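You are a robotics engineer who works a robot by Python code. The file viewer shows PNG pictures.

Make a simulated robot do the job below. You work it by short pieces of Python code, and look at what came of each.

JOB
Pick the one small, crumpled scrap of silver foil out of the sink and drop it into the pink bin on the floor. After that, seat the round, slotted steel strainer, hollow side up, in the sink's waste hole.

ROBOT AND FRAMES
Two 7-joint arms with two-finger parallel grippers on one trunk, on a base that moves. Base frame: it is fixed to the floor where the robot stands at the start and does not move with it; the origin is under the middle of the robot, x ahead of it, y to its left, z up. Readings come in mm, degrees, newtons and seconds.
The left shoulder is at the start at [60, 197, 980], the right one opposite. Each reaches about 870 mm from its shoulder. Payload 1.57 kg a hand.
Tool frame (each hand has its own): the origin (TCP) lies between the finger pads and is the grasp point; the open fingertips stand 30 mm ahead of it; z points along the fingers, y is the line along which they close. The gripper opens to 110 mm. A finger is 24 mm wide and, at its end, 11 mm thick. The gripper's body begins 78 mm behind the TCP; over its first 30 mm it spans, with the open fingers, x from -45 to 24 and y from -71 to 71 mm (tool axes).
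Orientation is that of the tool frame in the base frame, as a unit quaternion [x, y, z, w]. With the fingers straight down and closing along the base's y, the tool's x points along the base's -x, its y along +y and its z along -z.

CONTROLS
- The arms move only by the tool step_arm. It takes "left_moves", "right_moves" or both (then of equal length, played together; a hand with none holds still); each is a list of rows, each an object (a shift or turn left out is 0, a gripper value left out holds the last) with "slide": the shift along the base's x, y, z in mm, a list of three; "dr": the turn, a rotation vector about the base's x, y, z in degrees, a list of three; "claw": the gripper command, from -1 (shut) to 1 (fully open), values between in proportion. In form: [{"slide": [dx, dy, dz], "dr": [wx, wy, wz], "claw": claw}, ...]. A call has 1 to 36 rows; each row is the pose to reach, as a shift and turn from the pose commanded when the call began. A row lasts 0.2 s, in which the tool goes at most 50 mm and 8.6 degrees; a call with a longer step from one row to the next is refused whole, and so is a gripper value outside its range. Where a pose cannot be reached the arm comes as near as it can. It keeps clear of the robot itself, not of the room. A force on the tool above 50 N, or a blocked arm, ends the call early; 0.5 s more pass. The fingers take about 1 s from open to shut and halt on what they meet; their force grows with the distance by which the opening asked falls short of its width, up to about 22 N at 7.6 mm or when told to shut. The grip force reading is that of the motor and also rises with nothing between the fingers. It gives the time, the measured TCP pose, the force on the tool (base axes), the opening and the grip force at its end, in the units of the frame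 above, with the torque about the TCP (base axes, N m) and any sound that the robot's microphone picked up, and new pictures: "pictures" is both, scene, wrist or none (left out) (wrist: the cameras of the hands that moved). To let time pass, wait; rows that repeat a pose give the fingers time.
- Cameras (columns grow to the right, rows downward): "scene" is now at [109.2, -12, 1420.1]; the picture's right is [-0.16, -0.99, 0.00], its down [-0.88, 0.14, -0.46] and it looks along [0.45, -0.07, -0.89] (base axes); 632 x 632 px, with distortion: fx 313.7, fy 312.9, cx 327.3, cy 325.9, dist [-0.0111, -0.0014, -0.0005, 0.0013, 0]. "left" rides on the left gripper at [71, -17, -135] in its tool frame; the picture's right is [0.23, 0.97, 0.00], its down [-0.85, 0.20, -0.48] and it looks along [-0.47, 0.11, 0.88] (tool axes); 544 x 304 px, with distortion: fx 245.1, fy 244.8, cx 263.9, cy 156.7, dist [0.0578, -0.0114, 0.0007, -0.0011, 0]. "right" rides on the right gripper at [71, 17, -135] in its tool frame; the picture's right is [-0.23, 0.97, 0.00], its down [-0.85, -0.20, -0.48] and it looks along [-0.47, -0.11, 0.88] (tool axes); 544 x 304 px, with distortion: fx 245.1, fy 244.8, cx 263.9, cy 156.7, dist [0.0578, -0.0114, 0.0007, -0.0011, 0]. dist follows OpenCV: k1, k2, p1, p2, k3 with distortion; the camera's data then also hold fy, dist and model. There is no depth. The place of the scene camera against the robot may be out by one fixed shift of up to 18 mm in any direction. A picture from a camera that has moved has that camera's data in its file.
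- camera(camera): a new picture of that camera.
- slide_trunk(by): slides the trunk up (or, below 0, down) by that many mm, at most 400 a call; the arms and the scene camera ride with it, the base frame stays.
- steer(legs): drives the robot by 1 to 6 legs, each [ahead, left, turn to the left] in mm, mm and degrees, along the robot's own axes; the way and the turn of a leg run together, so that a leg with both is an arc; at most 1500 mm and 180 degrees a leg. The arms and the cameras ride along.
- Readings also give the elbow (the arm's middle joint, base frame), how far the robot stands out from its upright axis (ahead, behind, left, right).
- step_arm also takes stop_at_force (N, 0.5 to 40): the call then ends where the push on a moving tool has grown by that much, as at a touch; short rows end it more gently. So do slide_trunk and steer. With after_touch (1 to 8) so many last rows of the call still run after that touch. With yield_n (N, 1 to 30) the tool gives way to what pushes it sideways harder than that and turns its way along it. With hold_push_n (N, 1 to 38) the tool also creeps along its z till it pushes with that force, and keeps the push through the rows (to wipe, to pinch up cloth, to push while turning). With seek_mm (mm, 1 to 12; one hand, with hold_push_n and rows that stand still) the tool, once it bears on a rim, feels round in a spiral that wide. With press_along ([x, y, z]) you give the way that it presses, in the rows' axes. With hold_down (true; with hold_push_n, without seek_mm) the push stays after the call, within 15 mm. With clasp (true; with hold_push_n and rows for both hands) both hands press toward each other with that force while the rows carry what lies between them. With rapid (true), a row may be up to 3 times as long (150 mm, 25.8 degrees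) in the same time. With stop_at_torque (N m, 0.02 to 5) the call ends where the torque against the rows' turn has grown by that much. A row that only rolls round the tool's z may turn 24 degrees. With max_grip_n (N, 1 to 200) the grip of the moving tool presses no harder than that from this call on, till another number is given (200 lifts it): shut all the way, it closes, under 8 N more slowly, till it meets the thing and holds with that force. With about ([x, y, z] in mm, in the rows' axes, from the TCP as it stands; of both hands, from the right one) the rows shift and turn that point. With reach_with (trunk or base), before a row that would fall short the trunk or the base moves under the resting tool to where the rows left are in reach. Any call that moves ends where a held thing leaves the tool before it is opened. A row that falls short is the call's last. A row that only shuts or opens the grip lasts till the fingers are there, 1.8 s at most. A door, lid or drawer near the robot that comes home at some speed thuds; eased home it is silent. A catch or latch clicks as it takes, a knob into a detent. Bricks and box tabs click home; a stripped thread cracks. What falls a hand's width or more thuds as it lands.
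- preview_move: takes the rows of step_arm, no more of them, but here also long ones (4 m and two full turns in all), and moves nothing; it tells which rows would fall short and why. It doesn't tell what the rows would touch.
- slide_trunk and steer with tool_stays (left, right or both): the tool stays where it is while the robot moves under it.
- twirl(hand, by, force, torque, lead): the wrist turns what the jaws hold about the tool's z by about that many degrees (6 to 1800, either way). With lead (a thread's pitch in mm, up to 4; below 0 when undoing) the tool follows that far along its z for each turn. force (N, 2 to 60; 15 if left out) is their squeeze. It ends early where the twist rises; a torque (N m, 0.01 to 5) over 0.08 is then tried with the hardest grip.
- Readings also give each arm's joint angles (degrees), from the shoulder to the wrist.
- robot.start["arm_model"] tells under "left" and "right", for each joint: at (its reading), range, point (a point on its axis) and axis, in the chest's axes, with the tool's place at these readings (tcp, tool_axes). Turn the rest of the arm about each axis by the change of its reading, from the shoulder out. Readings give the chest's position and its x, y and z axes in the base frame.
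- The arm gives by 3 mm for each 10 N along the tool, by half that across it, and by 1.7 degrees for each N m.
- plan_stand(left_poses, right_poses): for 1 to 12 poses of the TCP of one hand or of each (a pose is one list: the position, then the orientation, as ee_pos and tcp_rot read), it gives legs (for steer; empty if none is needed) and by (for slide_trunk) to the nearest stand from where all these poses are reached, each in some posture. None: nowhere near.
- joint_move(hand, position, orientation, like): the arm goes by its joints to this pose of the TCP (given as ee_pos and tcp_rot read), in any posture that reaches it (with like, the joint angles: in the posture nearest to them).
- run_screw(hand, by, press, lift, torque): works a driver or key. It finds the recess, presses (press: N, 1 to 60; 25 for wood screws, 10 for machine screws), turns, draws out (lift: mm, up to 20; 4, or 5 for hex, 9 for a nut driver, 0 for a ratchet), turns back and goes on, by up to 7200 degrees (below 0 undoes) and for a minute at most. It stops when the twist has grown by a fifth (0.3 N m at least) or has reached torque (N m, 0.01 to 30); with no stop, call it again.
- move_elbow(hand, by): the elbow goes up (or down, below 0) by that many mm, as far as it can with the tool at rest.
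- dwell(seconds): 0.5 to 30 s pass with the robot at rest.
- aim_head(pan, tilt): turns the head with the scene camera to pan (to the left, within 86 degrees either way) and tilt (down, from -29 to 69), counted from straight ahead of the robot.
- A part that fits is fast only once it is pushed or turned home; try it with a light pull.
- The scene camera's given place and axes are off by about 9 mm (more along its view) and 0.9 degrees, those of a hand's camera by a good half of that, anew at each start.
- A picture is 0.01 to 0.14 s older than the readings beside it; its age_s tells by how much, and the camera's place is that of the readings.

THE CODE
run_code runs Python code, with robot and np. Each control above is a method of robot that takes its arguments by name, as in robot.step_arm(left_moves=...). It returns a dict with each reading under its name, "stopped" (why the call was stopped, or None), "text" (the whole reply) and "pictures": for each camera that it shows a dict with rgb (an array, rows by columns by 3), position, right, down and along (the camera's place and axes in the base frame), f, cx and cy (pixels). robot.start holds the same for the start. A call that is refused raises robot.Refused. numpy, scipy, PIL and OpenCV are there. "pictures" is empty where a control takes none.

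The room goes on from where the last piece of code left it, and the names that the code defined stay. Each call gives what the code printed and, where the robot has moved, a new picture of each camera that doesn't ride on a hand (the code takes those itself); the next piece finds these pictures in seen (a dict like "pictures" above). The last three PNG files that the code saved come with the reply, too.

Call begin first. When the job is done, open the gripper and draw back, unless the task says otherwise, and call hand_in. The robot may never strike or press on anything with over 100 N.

Request:
begin()

```text
The code runs in /workdir/runs/start0.
time_s: 0.0
left_ee_pos: [415.5, 170.1, 829.6]
left_tcp_rot: [-0.001, 1.0, 0.0, -0.001]
left_ft_force: [-0.2, 0.7, -0.1]
left_wrist_torque: [0.02, 0.02, 0.04]
left_grip_width: 109.9
left_grip_force: 0.0
left_joint angles: [-3.2, 15.0, 1.1, 120.8, -0.4, 44.2, 4.6]
left_elbow: [172.4, 188.1, 1269.9]
right_ee_pos: [354.0, -142.4, 881.5]
right_tcp_rot: [0.0, 1.0, 0.0, -0.001]
right_ft_force: [-0.4, -0.4, 0.5]
right_wrist_torque: [-0.02, 0.0, 0.0]
right_grip_width: 109.7
right_grip_force: 0.1
right_joint angles: [-10.1, -0.6, 0.5, 128.9, 0.0, 51.6, 10.7]
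right_elbow: [94.3, -190.3, 1291.1]
trunk travel left (down, up): [-475.0, 515.0]
robot x, y, heading: [2.5, -3.9, 0.1]
stands out: [462.0, 289.0, 268.0, 275.0]
chest position: [1.8, -0.4, 979.5]
chest axes: [[1.0, 0.0, -0.0016], [0.0, 1.0, -0.0001], [0.0016, 0.0001, 1.0]]
head pan, tilt: [-8.9, 62.5]
at 0 s; pictures: scene
```

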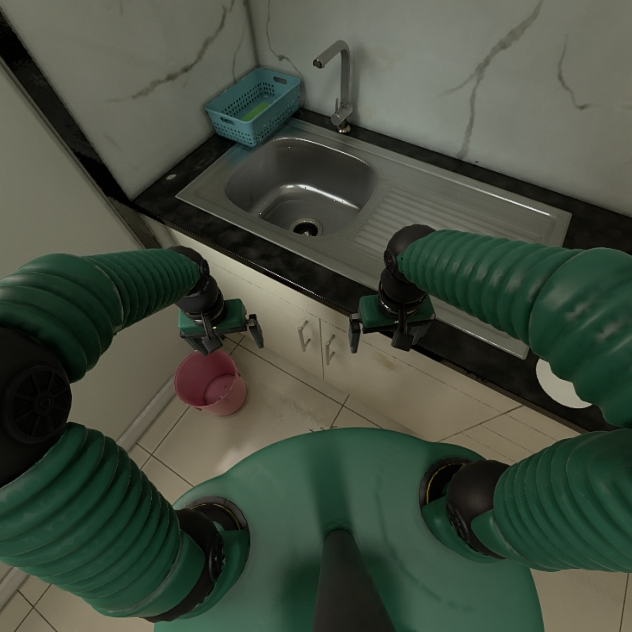

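```python
from PIL import Image
import cv2, json
print(robot.start.keys())
def save(p,name,scale=1,crop=None):
    im=Image.fromarray(np.asarray(p['rgb']).astype(np.uint8))
    if crop: im=im.crop(crop)
    if scale!=1: im=im.resize((int(im.width*scale),int(im.height*scale)),Image.LANCZOS)
    im.save(name)
s=robot.start['pictures']['scene']
print({k:v for k,v in s.items() if k!='rgb'})
save(s,'a.png',4,(170,50,420,300))
l=robot.camera(camera='left');r=robot.camera(camera='right')
print(l.keys(), l['text'])
save(l['pictures']['left'],'l.png',2);save(r['pictures']['right'],'r.png',2)
print(robot.start['arm_model'])
```

```text
dict_keys(['stopped', 'text', 'time_s', 'left_ee_pos', 'left_tcp_rot', 'left_ft_force', 'left_wrist_torque', 'left_grip_width', 'left_grip_force', 'left_joint angles', 'left_elbow', 'right_ee_pos', 'right_tcp_rot', 'right_ft_force', 'right_wrist_torque', 'right_grip_width', 'right_grip_force', 'right_joint angles', 'right_elbow', 'trunk travel left (down, up)', 'robot x, y, heading', 'stands out', 'chest position', 'chest axes', 'head pan, tilt', 'pictures', 'arm_model'])
{'position': array([ 109.2,  -12. , 1420.1]), 'right': array([-1.553e-01, -9.879e-01,  3.000e-04]), 'down': array([-0.8773,  0.1378, -0.4597]), 'along': array([ 0.4541, -0.0717, -0.8881]), 'f': 313.7, 'cx': 327.3, 'cy': 325.9, 'fy': 312.9, 'dist': array([-0.0111, -0.0014, -0.0005,  0.0013,  0.    ]), 'model': 'radial', 'age_s': 0.102}
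dict_keys(['stopped', 'text', 'taken', 'pictures']) taken
{'left': {'at': [-3.15, 14.97, 1.15, 120.8, -0.43, 44.19, 4.57], 'range': [[-129.0, 129.0], [-18.0, 155.0], [-147.0, 147.0], [2.0, 147.0], [-164.0, 164.0], [-115.0, 115.0], [-172.0, 172.0]], 'point': [[58.6, 197.1, -98.9], [58.5, 197.1, 1.1], [82.4, 195.8, 91.1], [172.3, 190.1, 292.2], [266.6, 182.8, 246.1], [413.1, 171.2, 95.6], [413.3, 171.2, 25.6]], 'axis': [[-0.0016, -0.0001, 1.0], [0.055, 0.9985, 0.0001], [-0.2565, 0.0143, -0.9665], [0.0744, 0.9972, -0.005], [-0.6964, 0.0555, 0.7155], [0.0797, 0.9968, 0.0002], [-0.0022, 0.0, 1.0]], 'slides': [False, False, False, False, False, False, False], 'tcp': [413.6, 171.2, -147.4], 'tool_axes': [[-1.0, -0.0001, -0.0022], [-0.0001, 1.0, 0.0], [0.0022, 0.0, -1.0]]}, 'right': {'at': [-10.13, -0.6, 0.54, 128.95, 0.01, 51.62, 10.67], 'range': [[-129.0, 129.0], [-18.0, 155.0], [-147.0, 147.0], [2.0, 147.0], [-164.0, 164.0], [-115.0, 115.0], [-172.0, 172.0]], 'point': [[58.6, -197.2, -99.0], [58.5, -197.3, 1.0], [57.3, -197.4, 94.2], [89.6, -191.3, 312.1], [187.6, -172.8, 278.6], [350.0, -142.3, 148.4], [350.1, -142.3, 78.4]], 'axis': [[0.0016, 0.0001, -1.0], [-0.1759, 0.9844, -0.0002], [-0.012, -0.0019, 0.9999], [-0.1852, 0.9827, -0.0003], [0.7717, 0.1452, -0.6192], [-0.1851, 0.9827, -0.0002], [0.0021, 0.0002, -1.0]], 'slides': [False, False, False, False, False, False, False], 'tcp': [350.5, -142.2, -94.6], 'tool_axes': [[-1.0, 0.0, -0.0021], [0.0, 1.0, 0.0002], [0.0021, 0.0002, -1.0]]}}
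at 0 s; pictures: a.png, l.png, r.png
```

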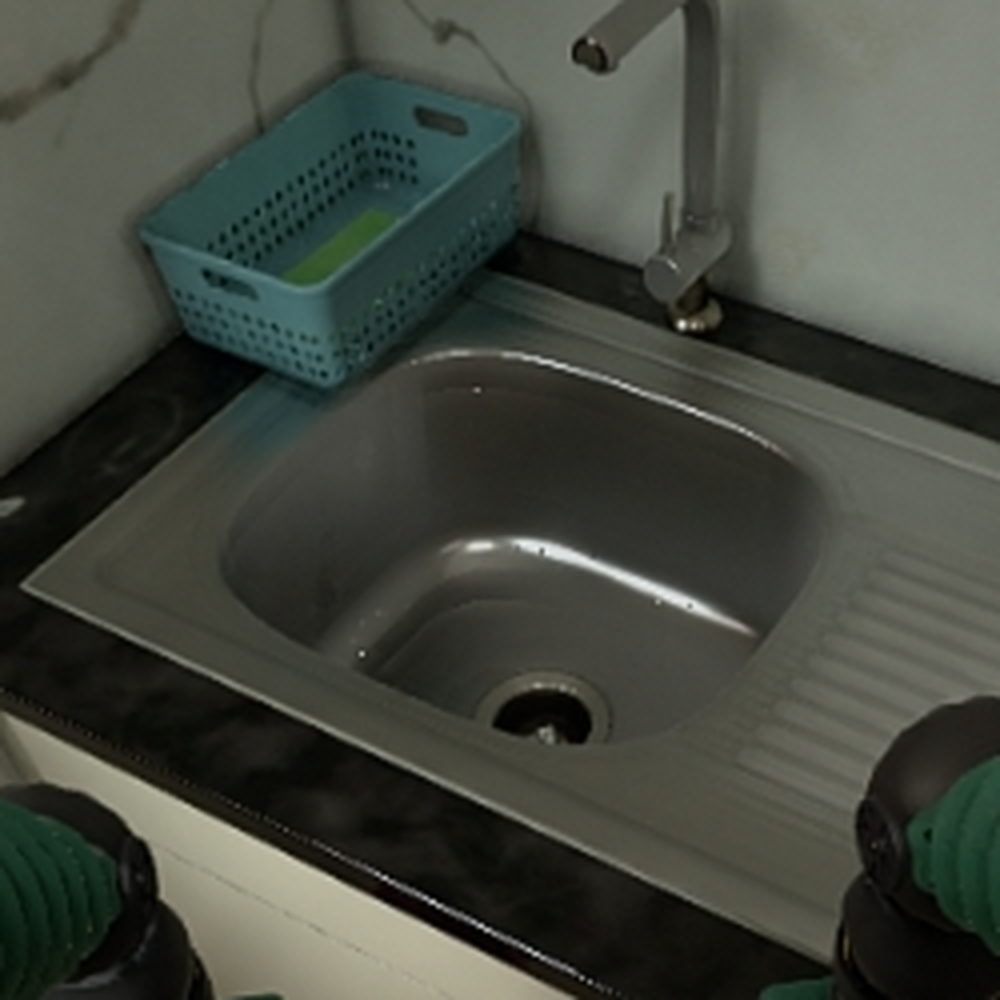

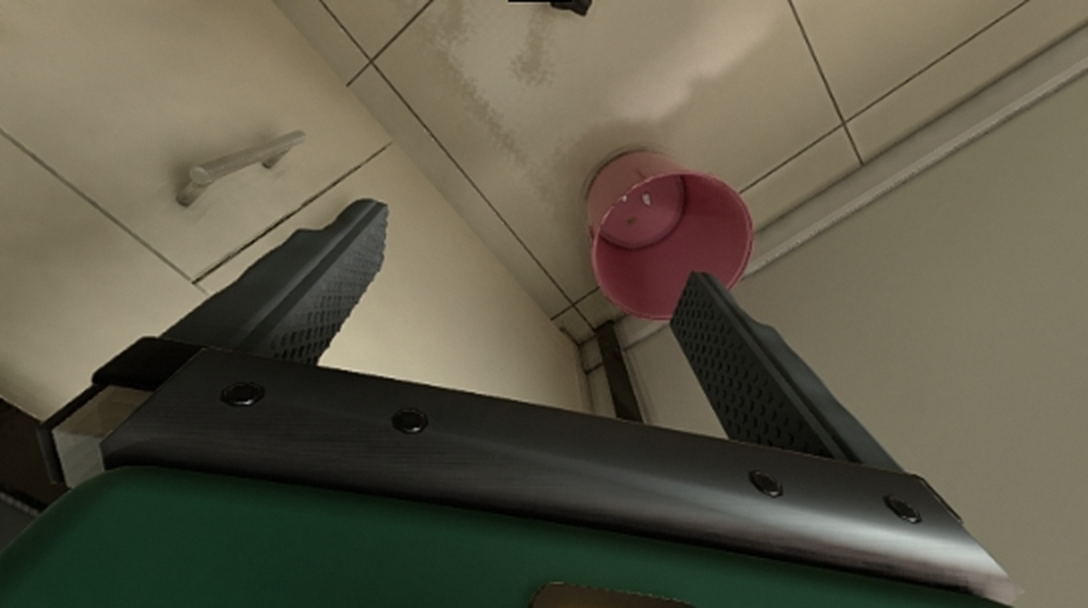

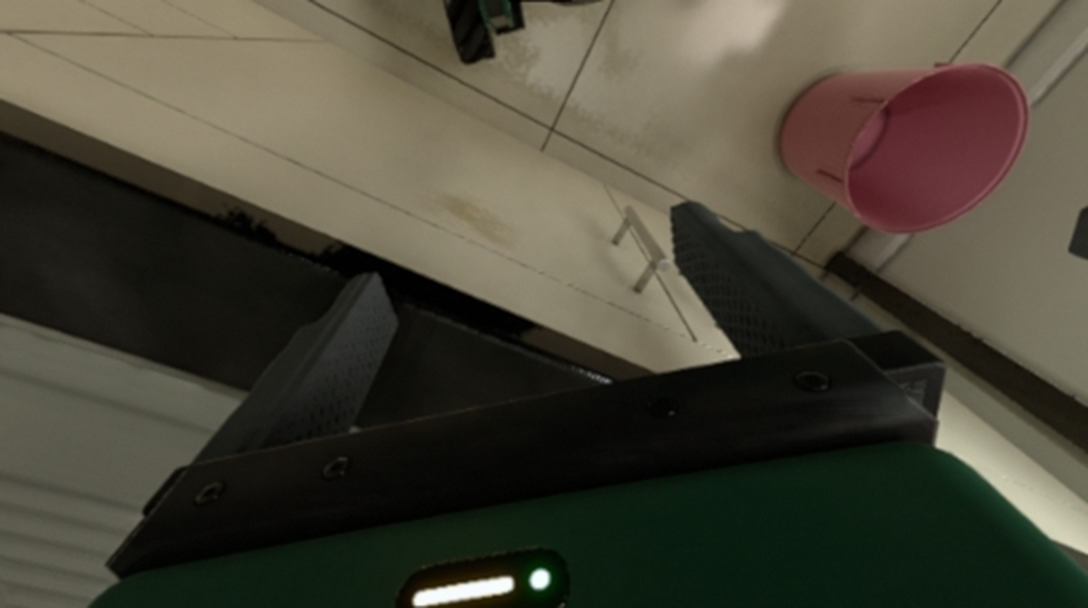

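```python
def ray(p,u,v):
    K=np.array([[p['f'],0,p['cx']],[0,p.get('fy',p['f']),p['cy']],[0,0,1]])
    d=np.array(p.get('dist',np.zeros(5)),float)
    x,y=cv2.undistortPoints(np.array([[[u,v]]],float),K,d)[0,0]
    r=np.array(p['right'])*x+np.array(p['down'])*y+np.array(p['along'])
    return np.array(p['position'],float),r/np.linalg.norm(r)
def atz(p,u,v,z):
    o,r=ray(p,u,v); return o+r*(z-o[2])/r[2]
def proj(p,X):
    X=np.atleast_2d(np.array(X,float))-np.array(p['position'])
    c=np.stack([X@np.array(p['right']),X@np.array(p['down']),X@np.array(p['along'])],1)
    K=np.array([[p['f'],0,p['cx']],[0,p.get('fy',p['f']),p['cy']],[0,0,1]])
    return cv2.projectPoints(c,np.zeros(3),np.zeros(3),K,np.array(p['dist'],float))[0][:,0]
def tri(*obs):
    A=np.zeros((3,3));b=np.zeros(3);rs=[]
    for p,u,v in obs:
        o,r=ray(p,u,v);M=np.eye(3)-np.outer(r,r);A+=M;b+=M@o;rs.append((o,M))
    X=np.linalg.solve(A,b)
    return X,[round(float(np.linalg.norm(M@(X-o))),1) for o,M in rs]
np.set_printoptions(precision=1,suppress=True)
S0=s;L0=l['pictures']['left'];R0=r['pictures']['right']
print('handle',tri((S0,331,334),(R0,331,132)), tri((S0,305,322),(L0,100,88)))
print('bin',tri((S0,206,378),(L0,336,122),(R0,468,73)))
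a=robot.aim_head(pan=-20,tilt=20);S1=a['pictures']['scene'];save(S1,'a.png',1.5)
a=robot.aim_head(pan=40,tilt=40);S2=a['pictures']['scene'];save(S2,'b.png',1.5)
a=robot.aim_head(pan=-60,tilt=45);S3=a['pictures']['scene'];save(S3,'c.png',1.5)
```

```text
handle (array([417.3, -70.8, 754.3]), [8.8, 8.8]) (array([467.1,  -8.2, 704.8]), [25.5, 25.5])
bin (array([533.9, 389.2, 307.7]), [14.5, 16.6, 2.5])
at 5 s; pictures: scene, a.png, b.png, c.png
```

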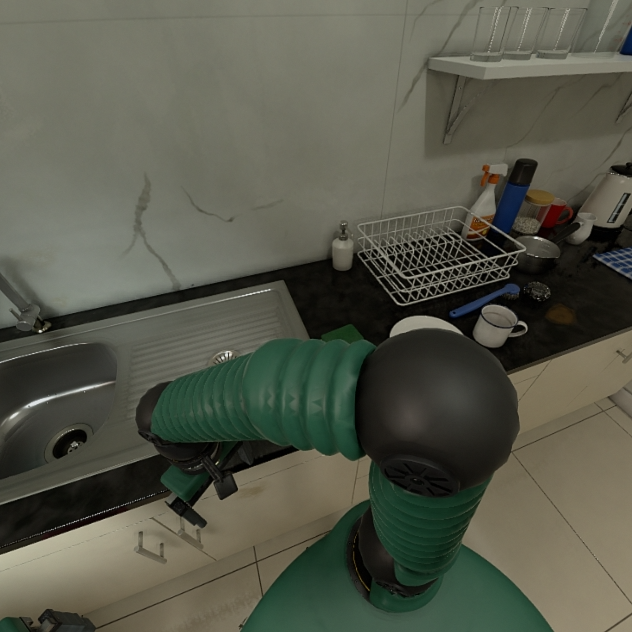

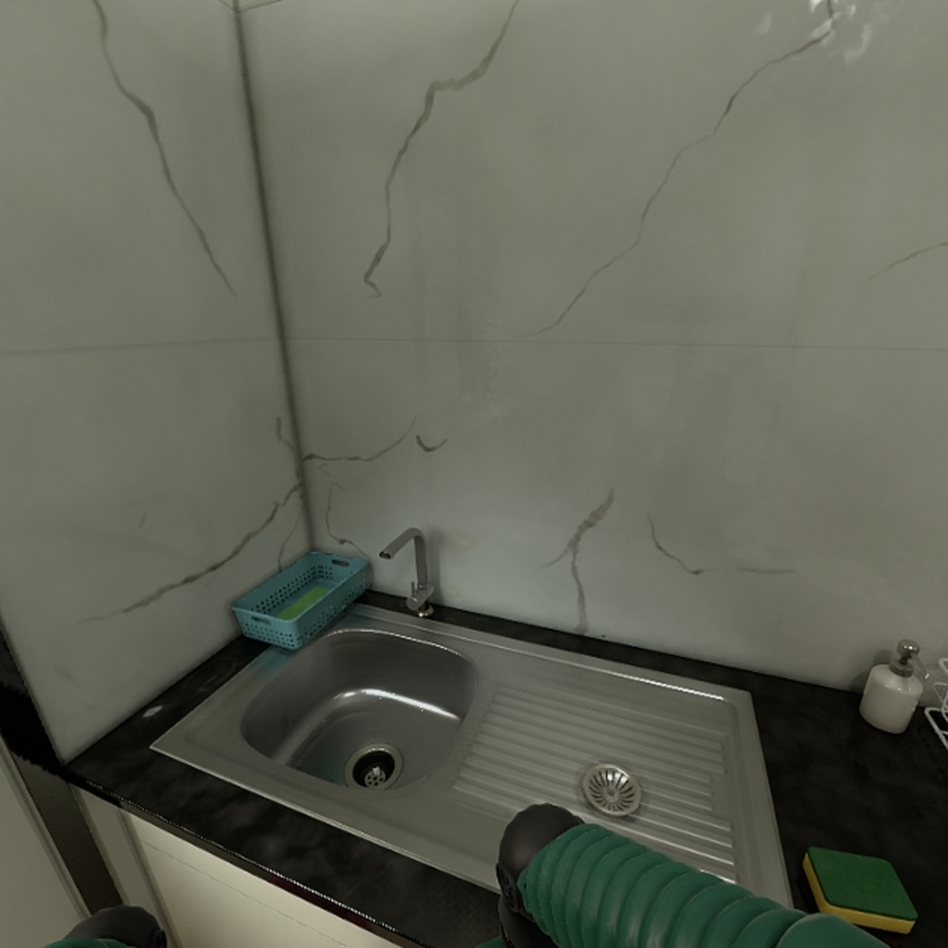

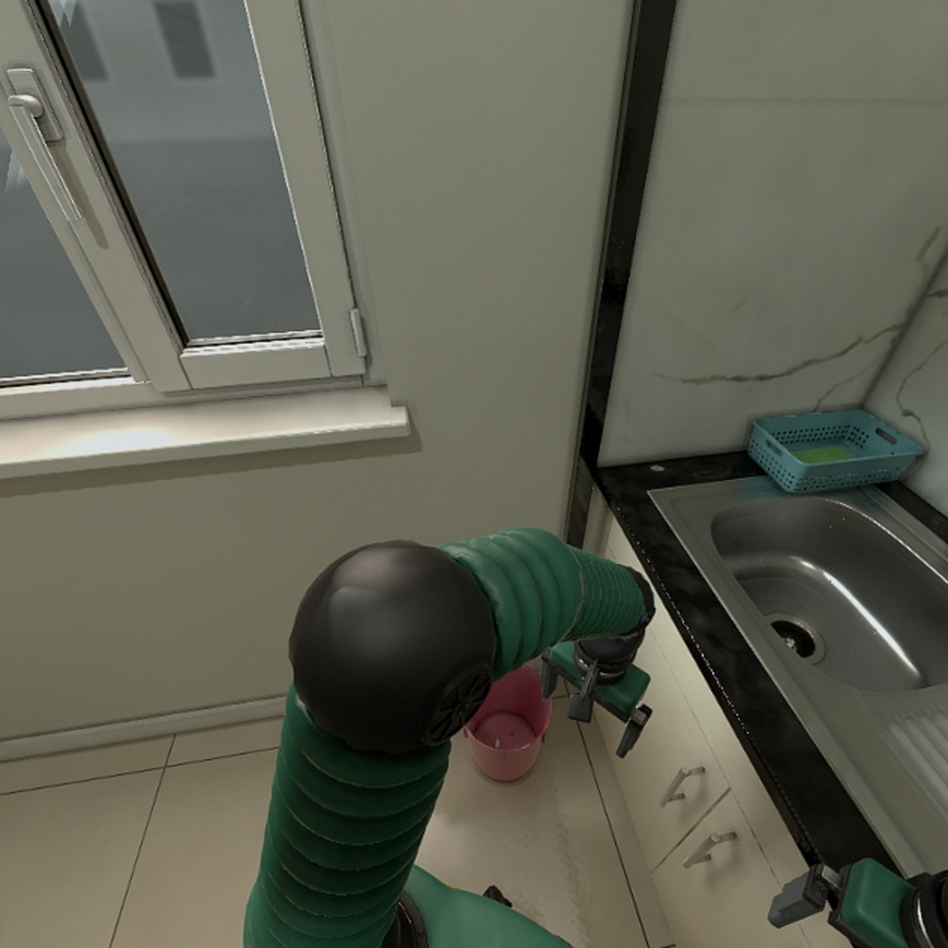

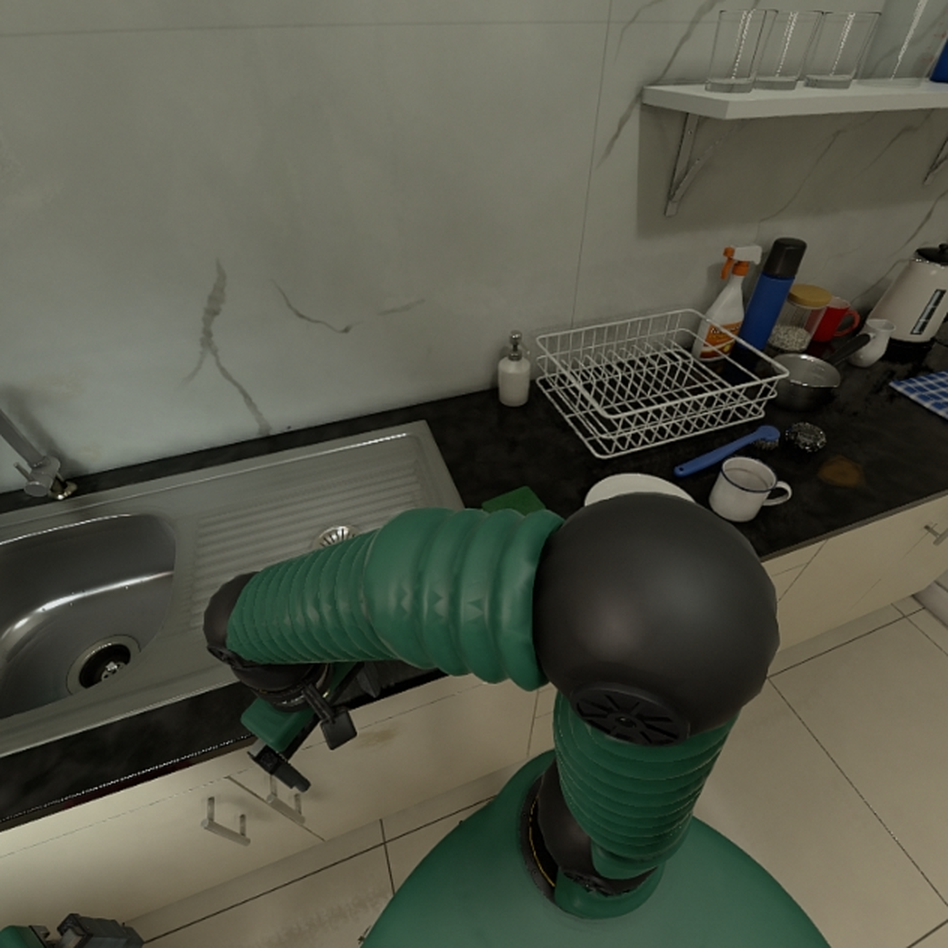

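```python
def show(a):
    print({k:a[k] for k in a if k not in('text','pictures','arm_model','chest axes')})
a=robot.slide_trunk(by=300);show(a)
a=robot.aim_head(pan=-10,tilt=45);S4=a['pictures']['scene'];save(S4,'a.png',4,(190,190,440,440))
print({k:v for k,v in S4.items() if k!='rgb'})
print({k:v for k,v in S1.items() if k!='rgb'})
save(S1,'b.png',5,(150,400,450,600))
```

```text
{'stopped': None, 'time_s': 9.6, 'left_ee_pos': [415.7, 172.1, 1128.0], 'left_tcp_rot': [-0.001, 1.0, 0.0, -0.001], 'left_ft_force': [-0.3, 0.5, -0.3], 'left_wrist_torque': [0.02, -0.02, 0.0], 'left_grip_width': 109.9, 'left_grip_force': 0.0, 'left_joint angles': [-3.5, 15.0, 0.7, 120.9, -0.3, 44.1, 4.4], 'left_elbow': [173.9, 191.0, 1572.0], 'right_ee_pos': [351.4, -141.5, 1182.6], 'right_tcp_rot': [0.0, 1.0, 0.0, -0.002], 'right_ft_force': [-0.5, 0.1, 0.3], 'right_wrist_torque': [0.01, -0.01, -0.01], 'right_grip_width': 109.7, 'right_grip_force': 0.2, 'right_joint angles': [-7.3, -0.6, 3.3, 129.1, 0.0, 51.5, 10.6], 'right_elbow': [91.9, -192.4, 1593.1], 'trunk travel left (down, up)': [-775.0, 215.0], 'robot x, y, heading': [2.5, -3.9, 0.1], 'stands out': [462.0, 289.0, 268.0, 272.0], 'chest position': [3.1, -0.4, 1279.9], 'head pan, tilt': [-60.0, 45.0]}
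{'position': array([ 134.4,  -17.8, 1748.1]), 'right': array([-0.2, -1. ,  0. ]), 'down': array([-0.7,  0.1, -0.7]), 'along': array([ 0.7, -0.1, -0.7]), 'f': 313.7, 'cx': 327.3, 'cy': 325.9, 'fy': 312.9, 'dist': array([-0., -0., -0.,  0.,  0.]), 'model': 'radial', 'age_s': 0.118}
{'position': array([ 147. ,  -41.7, 1497.7]), 'right': array([-0.3, -0.9,  0. ]), 'down': array([-0.3,  0.1, -0.9]), 'along': array([ 0.9, -0.3, -0.3]), 'f': 313.7, 'cx': 327.3, 'cy': 325.9, 'fy': 312.9, 'dist': array([-0., -0., -0.,  0.,  0.]), 'model': 'radial', 'age_s': 0.096}
at 11 s; pictures: scene, a.png, b.png
```

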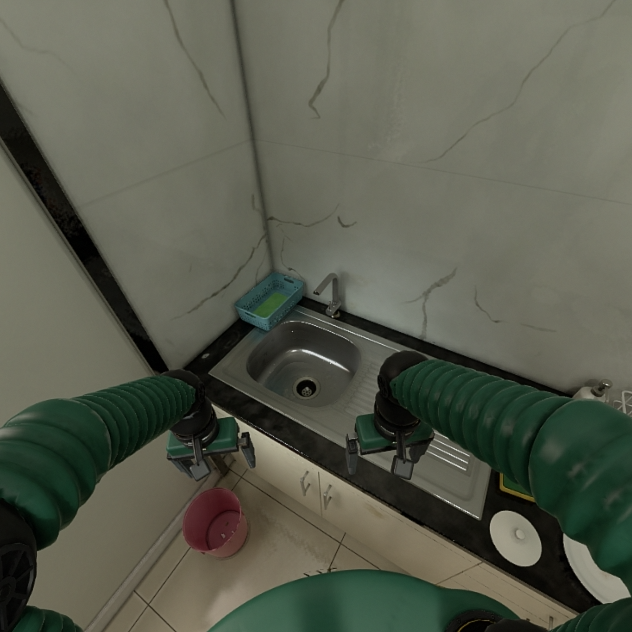

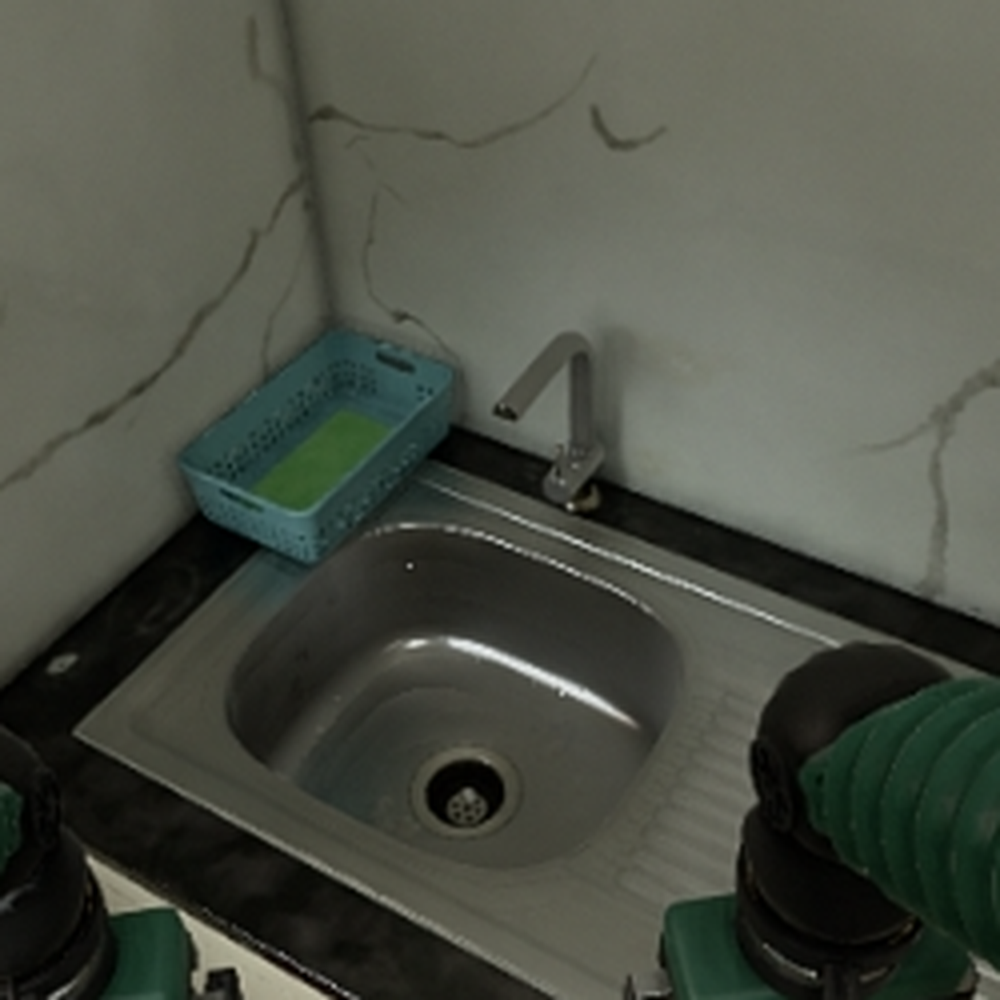

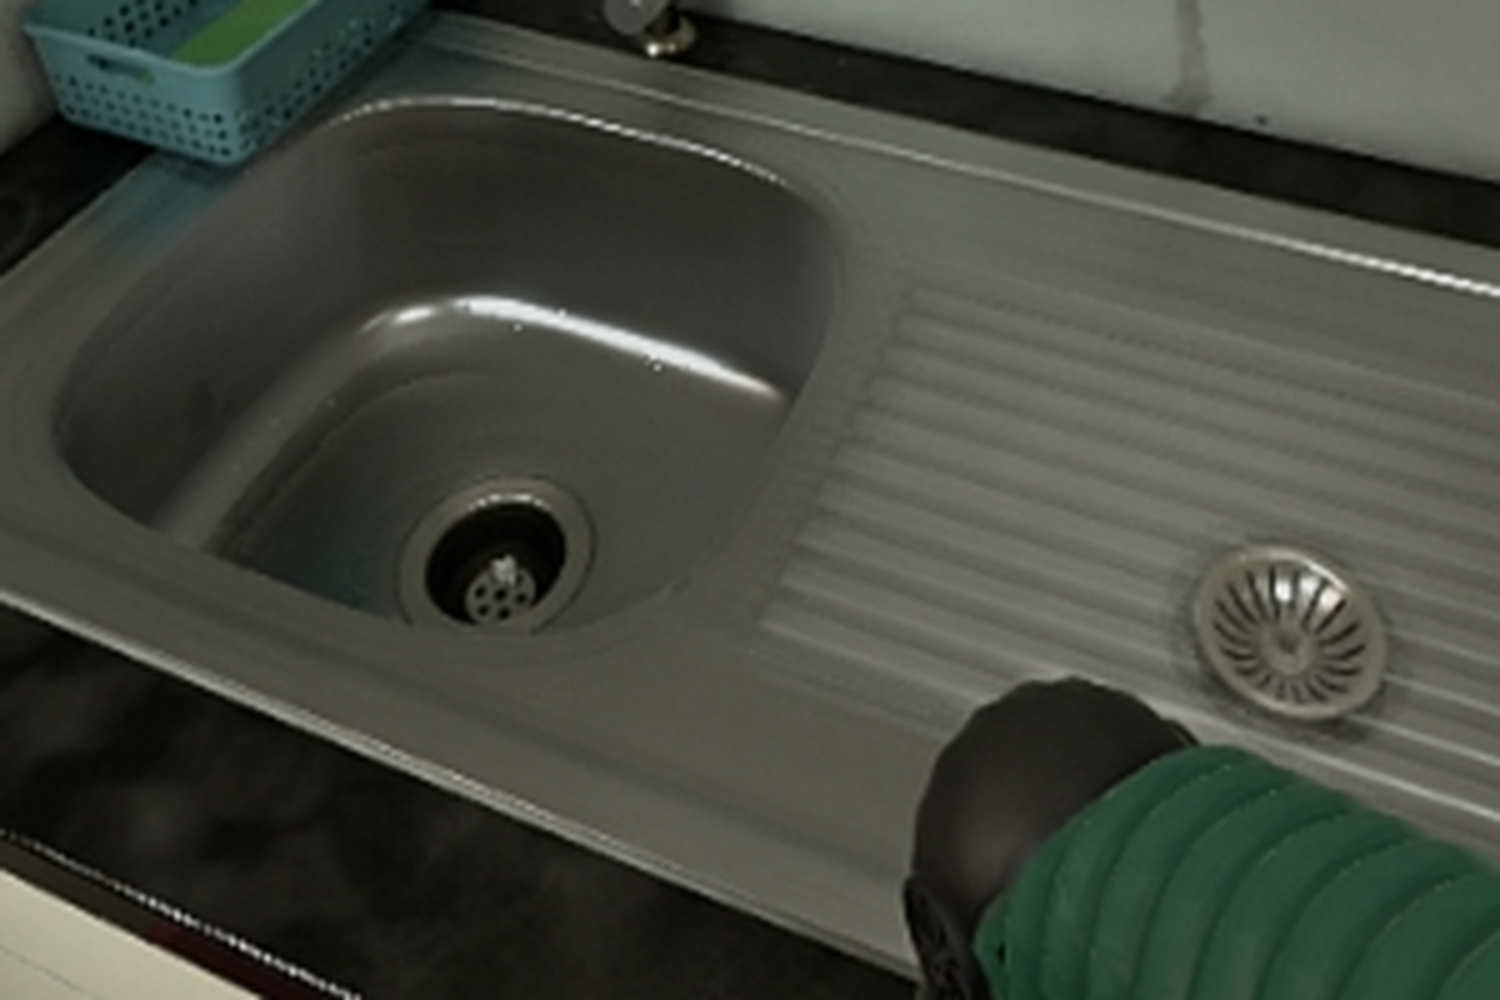

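```python
print('corner',tri((S0,175.5,196.5),(S4,208.5,373.2),(S1,100,498)))
print('drain',tri((S0,305.7,229.5),(S4,306.5,388),(S1,249.2,511.6)))
print('spout',tri((S0,170+590/4,50+55/4),(S4,190+505/4,190+410/4),(S1,385/1.5,554/1.5)))
print('tapbase',tri((S0,170+697/4,50+318/4),(S4,190+582/4,190+498/4),(S1,150+667/5,400+35/5)))
print('backright',tri((S0,571,213),(S1,750/1.5,692/1.5),(S3,424/1.5,421/1.5)))
print('frontright',tri((S0,526,359),(S4,480,519)))
for z in (850,880,900):
  print(z,'strainer',atz(S1,150+1290/5,400+632/5,z), 'c',atz(S0,175.5,196.5,z),atz(S0,526,359,z),atz(S0,571,213,z))
```

```text
corner (array([877.6, 290. , 825.9]), [3.7, 2.3, 5.1])
drain (array([874.5, -59.1, 644.9]), [1.3, 1.9, 2.9])
spout (array([ 982.4, -127.1, 1059. ]), [3.1, 1.9, 3.9])
tapbase (array([1104.8, -223.5,  826.5]), [2.9, 2.1, 4.1])
backright (array([ 640.9, -749. ,  821.2]), [6.8, 1.9, 8.3])
frontright (array([ 274.6, -440. ,  833.4]), [1.4, 1.4])
850 strainer [ 545.8 -374.9  850. ] c [840.6 276.1 850. ] [ 268.8 -428.5  850. ] [ 624.  -718.3  850. ]
880 strainer [ 527.3 -359.5  880. ] c [802.1 260.9 880. ] [ 260.4 -406.5  880. ] [ 596.9 -681.1  880. ]
900 strainer [ 515.  -349.2  900. ] c [776.5 250.8 900. ] [ 254.8 -391.9  900. ] [ 578.9 -656.3  900. ]
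at 11 s; pictures: none, as the robot has not moved
```

```python
from scipy.spatial.transform import Rotation as Rot
state={}
def upd(a):
    for k in a:
        if k not in('text','pictures'): state[k]=a[k]
    return a
upd(a)
def brief(a,h):
    print('stop',a['stopped'],'| t',a['time_s'],'pos',a[h+'_ee_pos'],'rot',a[h+'_tcp_rot'],'F',a[h+'_ft_force'],'T',a[h+'_wrist_torque'],'w',a[h+'_grip_width'],'gf',a[h+'_grip_force'],'j',a[h+'_joint angles'],'elb',a[h+'_elbow'])
def rel(h,d=(0,0,0),dr=(0,0,0),claw=None,step=30,astep=6,hold=0,**kw):
    d=np.array(d,float);dr=np.array(dr,float)
    n=max(1,int(np.ceil(max(np.linalg.norm(d)/step,np.linalg.norm(dr)/astep))))
    assert n+hold<=36,n
    rows=[]
    for i in list(range(1,n+1))+[n]*hold:
        r={'slide':(d*i/n).tolist(),'dr':(dr*i/n).tolist()}
        if claw is not None: r['claw']=claw
        rows.append(r)
    a=robot.step_arm(**{h+'_moves':rows},**kw);upd(a);brief(a,h);return a
def cam(c): return robot.camera(camera=c)['pictures'][c]
print(atz(L0,287,7,80),atz(R0,235,30,80))
a=rel('left',dr=(0,35,0))
L1=cam('left');save(L1,'l.png',2)
```

```text
[290.  213.6  80. ] [ 283.9 -220.2   80. ]
stop None | t 13.5 pos [416.9, 170.7, 1129.6] rot [0.0, 0.954, -0.001, -0.3] F [0.6, -0.1, 0.2] T [0.02, 0.02, 0.01] w 109.9 gf 0.0 j [-2.3, 40.3, 1.0, 87.7, 1.3, 86.8, 2.7] elb [286.5, 188.6, 1495.1]
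at 14 s; pictures: scene, l.png
```

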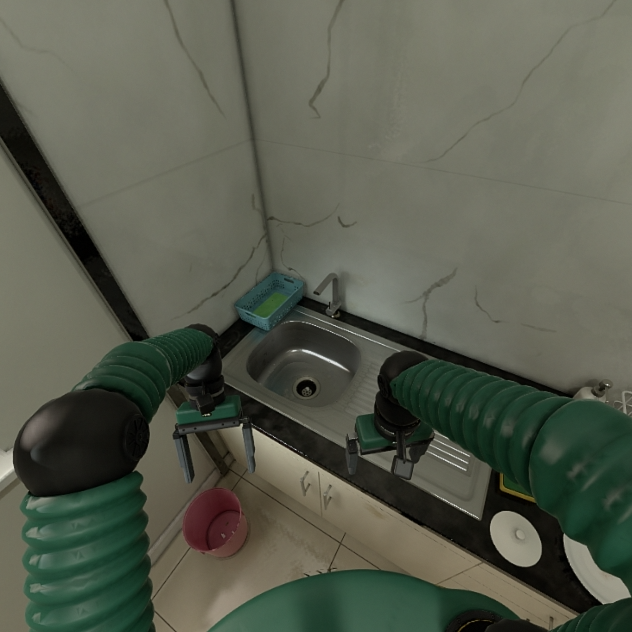

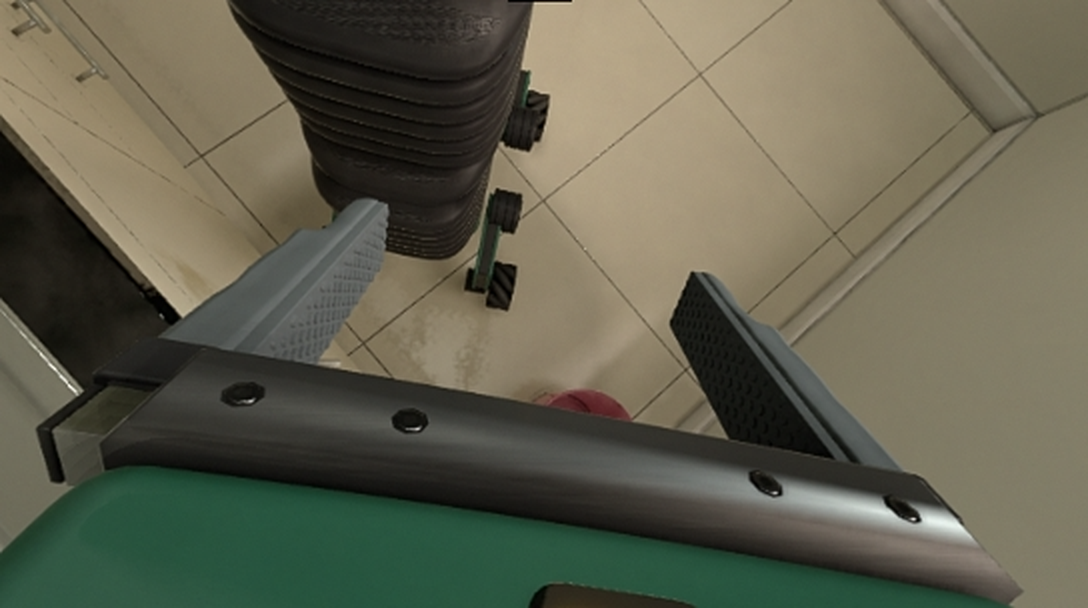

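```python
a=rel('left',dr=(0,-35,0))
L2=cam('left');R2=cam('right');save(L2,'l.png',2);save(R2,'r.png',2)
th=np.radians(-39.5);N=np.array([np.cos(th),np.sin(th),0]);T=np.array([-np.sin(th),np.cos(th),0]);Z=np.array([0,0,1.])
def nt(X): X=np.array(X,float);return np.array([X@N,X@T,X[2]])
def xy(n,t,z): return N*n+T*t+Z*z
for uv in [(133,205),(250,268),(330,306),(450,366),(560,420)]: print('edge',nt(atz(S0,*uv,826)))
print('binrim',[nt(atz(S4,*uv,300)) for uv in [(182,522),(212,488),(242,520),(210,554)]])
print('binrim',[nt(atz(L0,*uv,300)) for uv in [(296,122),(336,85),(377,122),(333,160)]])
print('wheels',atz(L1,251,154,50),atz(L1,258,140,100),atz(L1,274,55,50))
print('kick',nt(atz(L0,175,42,0)),nt(atz(L0,276,160,0)))
a=robot.aim_head(pan=-10,tilt=69);upd(a);S5=a['pictures']['scene'];save(S5,'a.png',1.6)
```

```text
stop None | t 15.2 pos [416.2, 171.2, 1129.4] rot [0.0, 1.0, -0.002, -0.001] F [0.7, 0.2, 0.0] T [0.0, 0.03, 0.0] w 109.9 gf 0.1 j [-3.3, 14.8, 0.8, 120.9, 0.1, 44.2, 4.1] elb [174.9, 189.6, 1572.7]
edge [406.5 853.5 826. ]
edge [396.8 452.2 826. ]
edge [402.5 236.5 826. ]
edge [403.6 -41.1 826. ]
edge [ 406.3 -255.2  826. ]
binrim [array([108.4, 742.1, 300. ]), array([265. , 728.6, 300. ]), array([234.9, 536.3, 300. ]), array([ 85.5, 567.3, 300. ])]
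binrim [array([244.7, 589.4, 300. ]), array([103.9, 567.7, 300. ]), array([ 63.5, 729. , 300. ]), array([223.3, 762.4, 300. ])]
wheels [282.5 222.5  50. ] [213.8 240.1 100. ] [-261.   240.9   50. ]
kick [454.  198.1   0. ] [451.7 799.3   0. ]
at 16 s; pictures: scene, l.png, r.png, a.png
```

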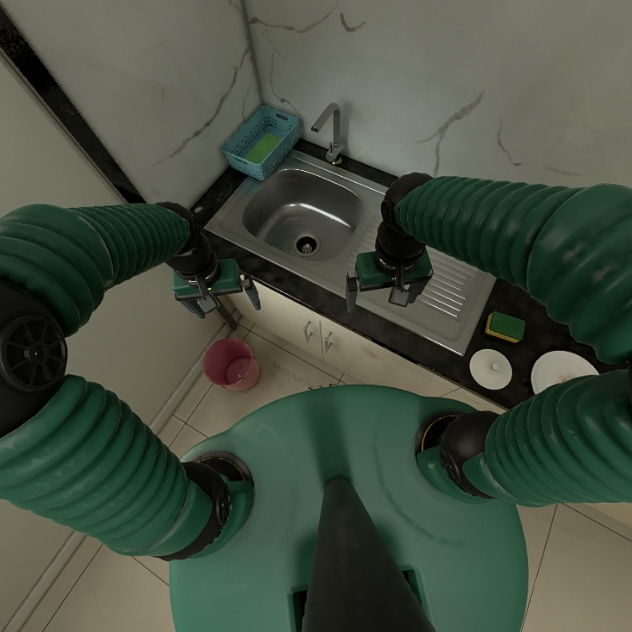

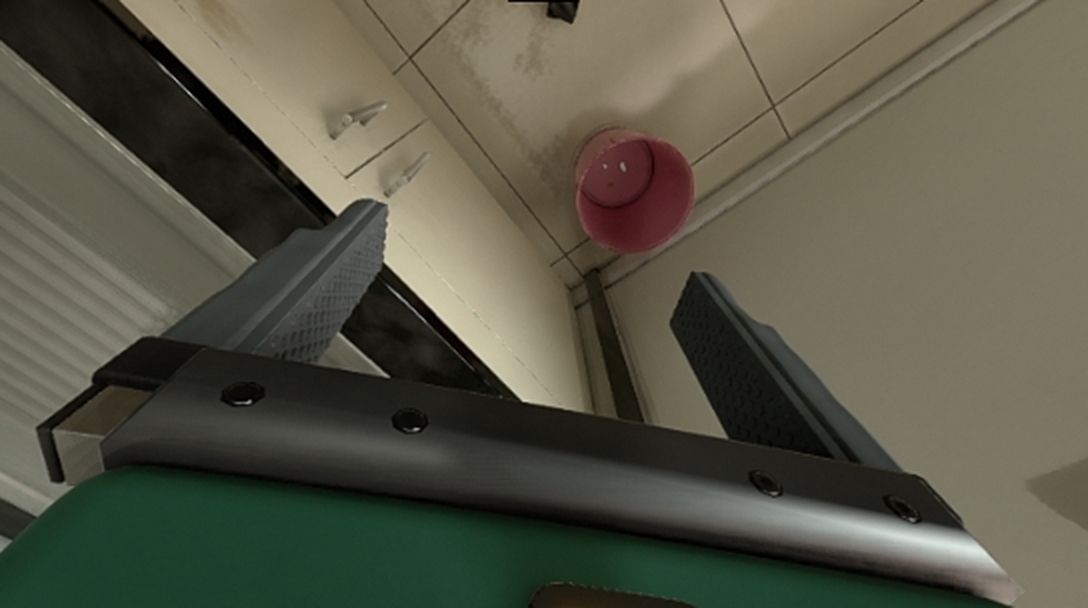

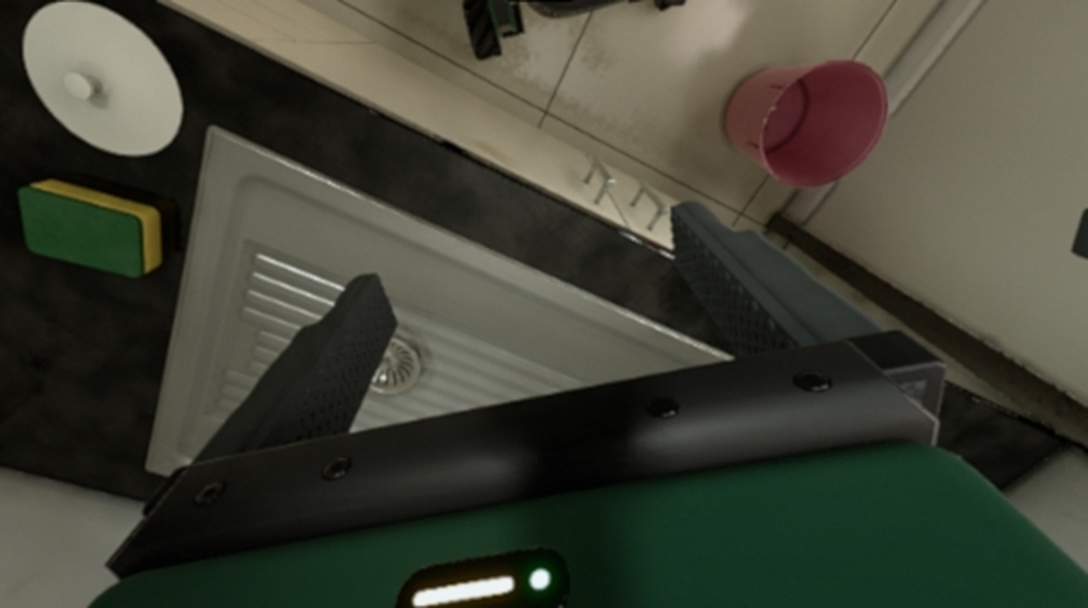

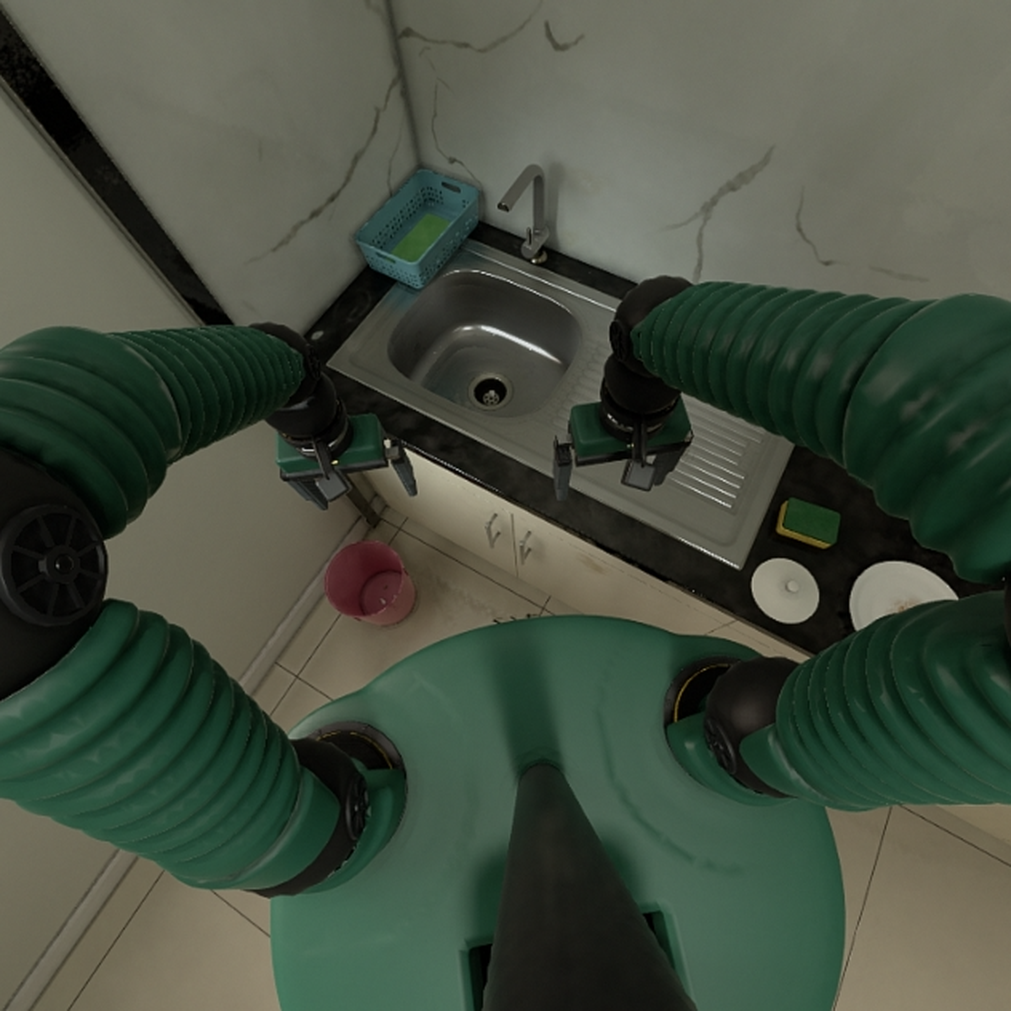

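```python
a=robot.steer(legs=[[0,0,-39.6],[30,230,0]]);upd(a);show(a)
print(nt(list(a['robot x, y, heading'][:2])+[0]))
S6=a['pictures']['scene']
L3=cam('left');R3=cam('right');save(L3,'l.png',2);save(R3,'r.png',2)
```

```text
{'stopped': None, 'time_s': 20.7, 'left_ee_pos': [604.5, 33.9, 1129.7], 'left_tcp_rot': [0.337, 0.942, -0.001, -0.001], 'left_ft_force': [0.0, 0.9, -0.7], 'left_wrist_torque': [-0.03, -0.01, -0.01], 'left_grip_width': 109.9, 'left_grip_force': 0.0, 'left_joint angles': [-3.6, 14.9, 0.7, 120.8, -0.3, 44.3, 4.5], 'left_elbow': [425.1, 197.6, 1571.0], 'right_ee_pos': [356.5, -167.7, 1182.8], 'right_tcp_rot': [0.337, 0.942, -0.002, -0.001], 'right_ft_force': [-0.4, -0.9, 0.7], 'right_wrist_torque': [-0.02, 0.04, 0.03], 'right_grip_width': 109.7, 'right_grip_force': 0.1, 'right_joint angles': [-7.4, -0.6, 3.3, 128.9, 0.0, 51.6, 10.6], 'right_elbow': [121.7, -42.5, 1591.4], 'trunk travel left (down, up)': [-775.0, 215.0], 'robot x, y, heading': [172.5, 163.2, -39.3], 'stands out': [463.0, 322.0, 301.0, 308.0], 'chest position': [175.0, 164.5, 1280.0], 'head pan, tilt': [-10.0, 68.8]}
[ 29.3 235.7   0. ]
at 21 s; pictures: scene, l.png, r.png
```

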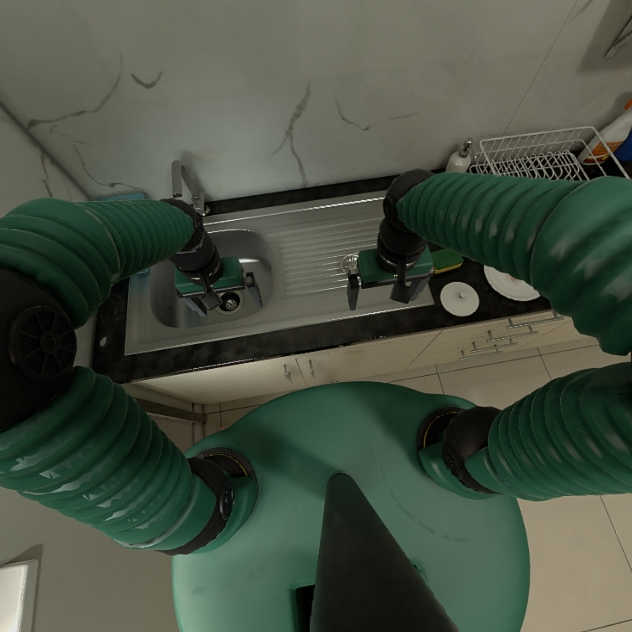

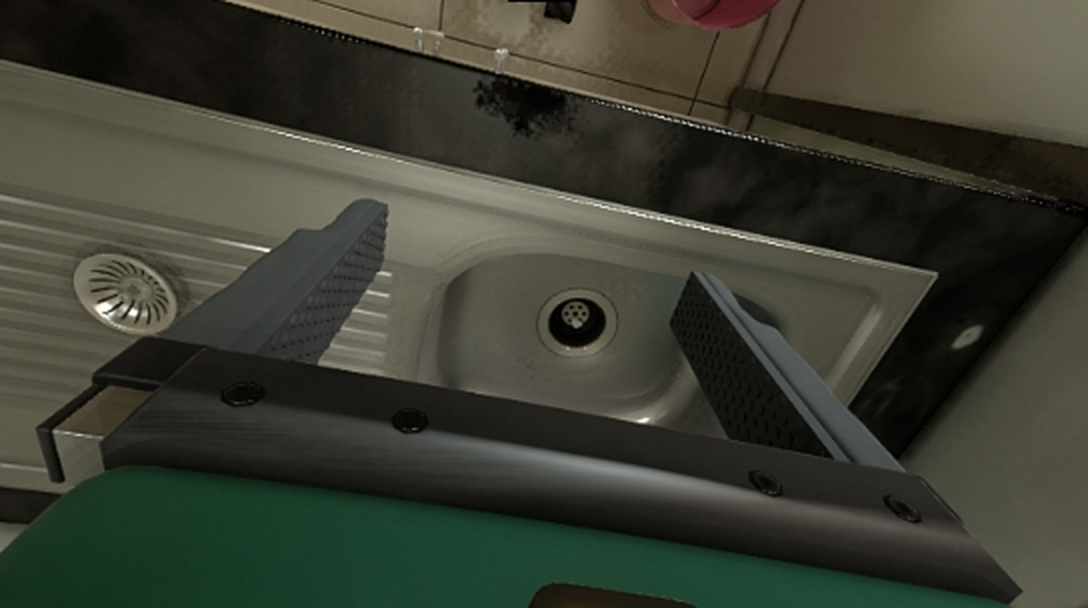

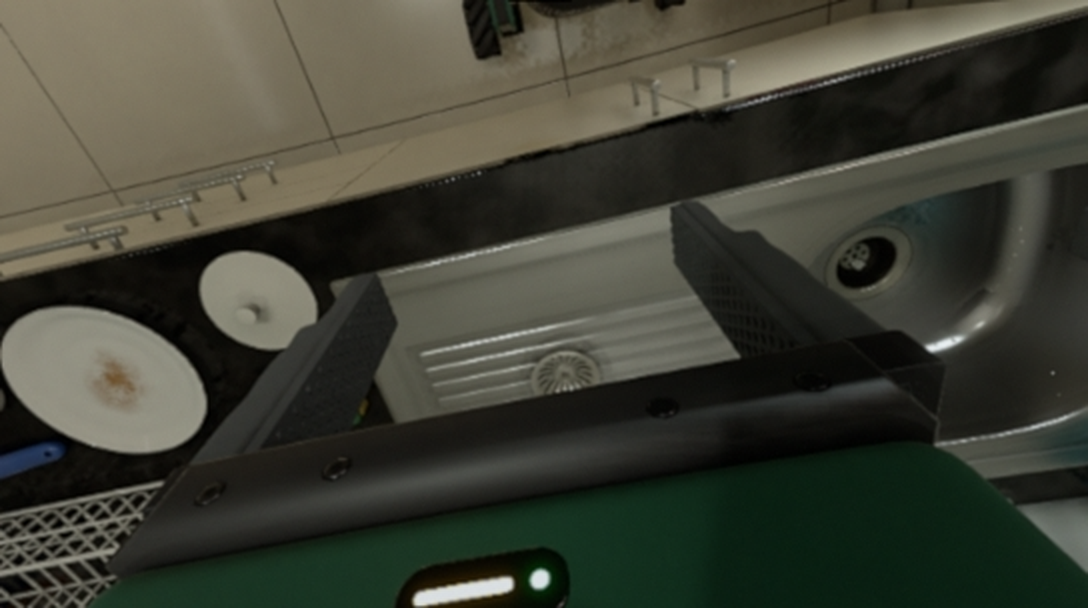

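```python
print('wheelL',nt(atz(L3,279,12,75)),nt(atz(L3,287,5,75)),'binbottom',nt(atz(L3,323,3,10)),'binrim',nt(atz(L3,335,0,300)),nt(atz(L3,360,15,300)))
print('wheelR',nt(atz(R3,243,29,75)),'door bottom',nt(atz(R3,284,48,100)),nt(atz(R3,170,78,100)))
print('handle',tri((L3,251,26),(R3,364,32))[0]@np.array([N,T,Z]).T)
X,e=tri((L3,289,161),(R3,433,131),(S4,306.5,388),(S1,249.2,511.6));print('drain',nt(X),e)
X,e=tri((L3,287.5,157),(R3,427,127));print('grate',nt(X),e)
X,e=tri((L3,62.5,146),(R3,283,187),(S1,408,526.4));print('strainer',nt(X),e)
Rdown=Rot.from_euler('z',-39.5,degrees=True)*Rot.from_quat([0,1,0,0])
q=Rdown.as_quat().tolist()
print(robot.plan_stand(left_poses=[list(xy(720,510,630))+q,list(xy(720,510,900))+q]))
save(L3,'a.png',10,(250,125,330,195))
```

```text
wheelL [326.9 444.8  75. ] [296.4 470.3  75. ] binbottom [251.  622.4  10. ] binrim [263.3 604.9 300. ] [284.3 701.9 300. ]
wheelR [316.9  17.1  75. ] door bottom [429.8 179.8 100. ] [ 439.9 -374.2  100. ]
handle [391.8 364.3 588.2]
drain [722.3 537.9 613.8] [15.3, 15.9, 18.2, 12.9]
grate [717.2 551.9 577.5] [4.4, 4.4]
strainer [667.9  69.7 831.5] [1.7, 14.3, 13.0]
{'stopped': None, 'text': 'legs: [[75.0, 75.0, 0.0], [0.0, 0.0, -15.0]]\nby: -300.0', 'legs': [[75.0, 75.0, 0.0], [0.0, 0.0, -15.0]], 'by': -300.0, 'pictures': {}}
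at 21 s; pictures: scene, a.png
```

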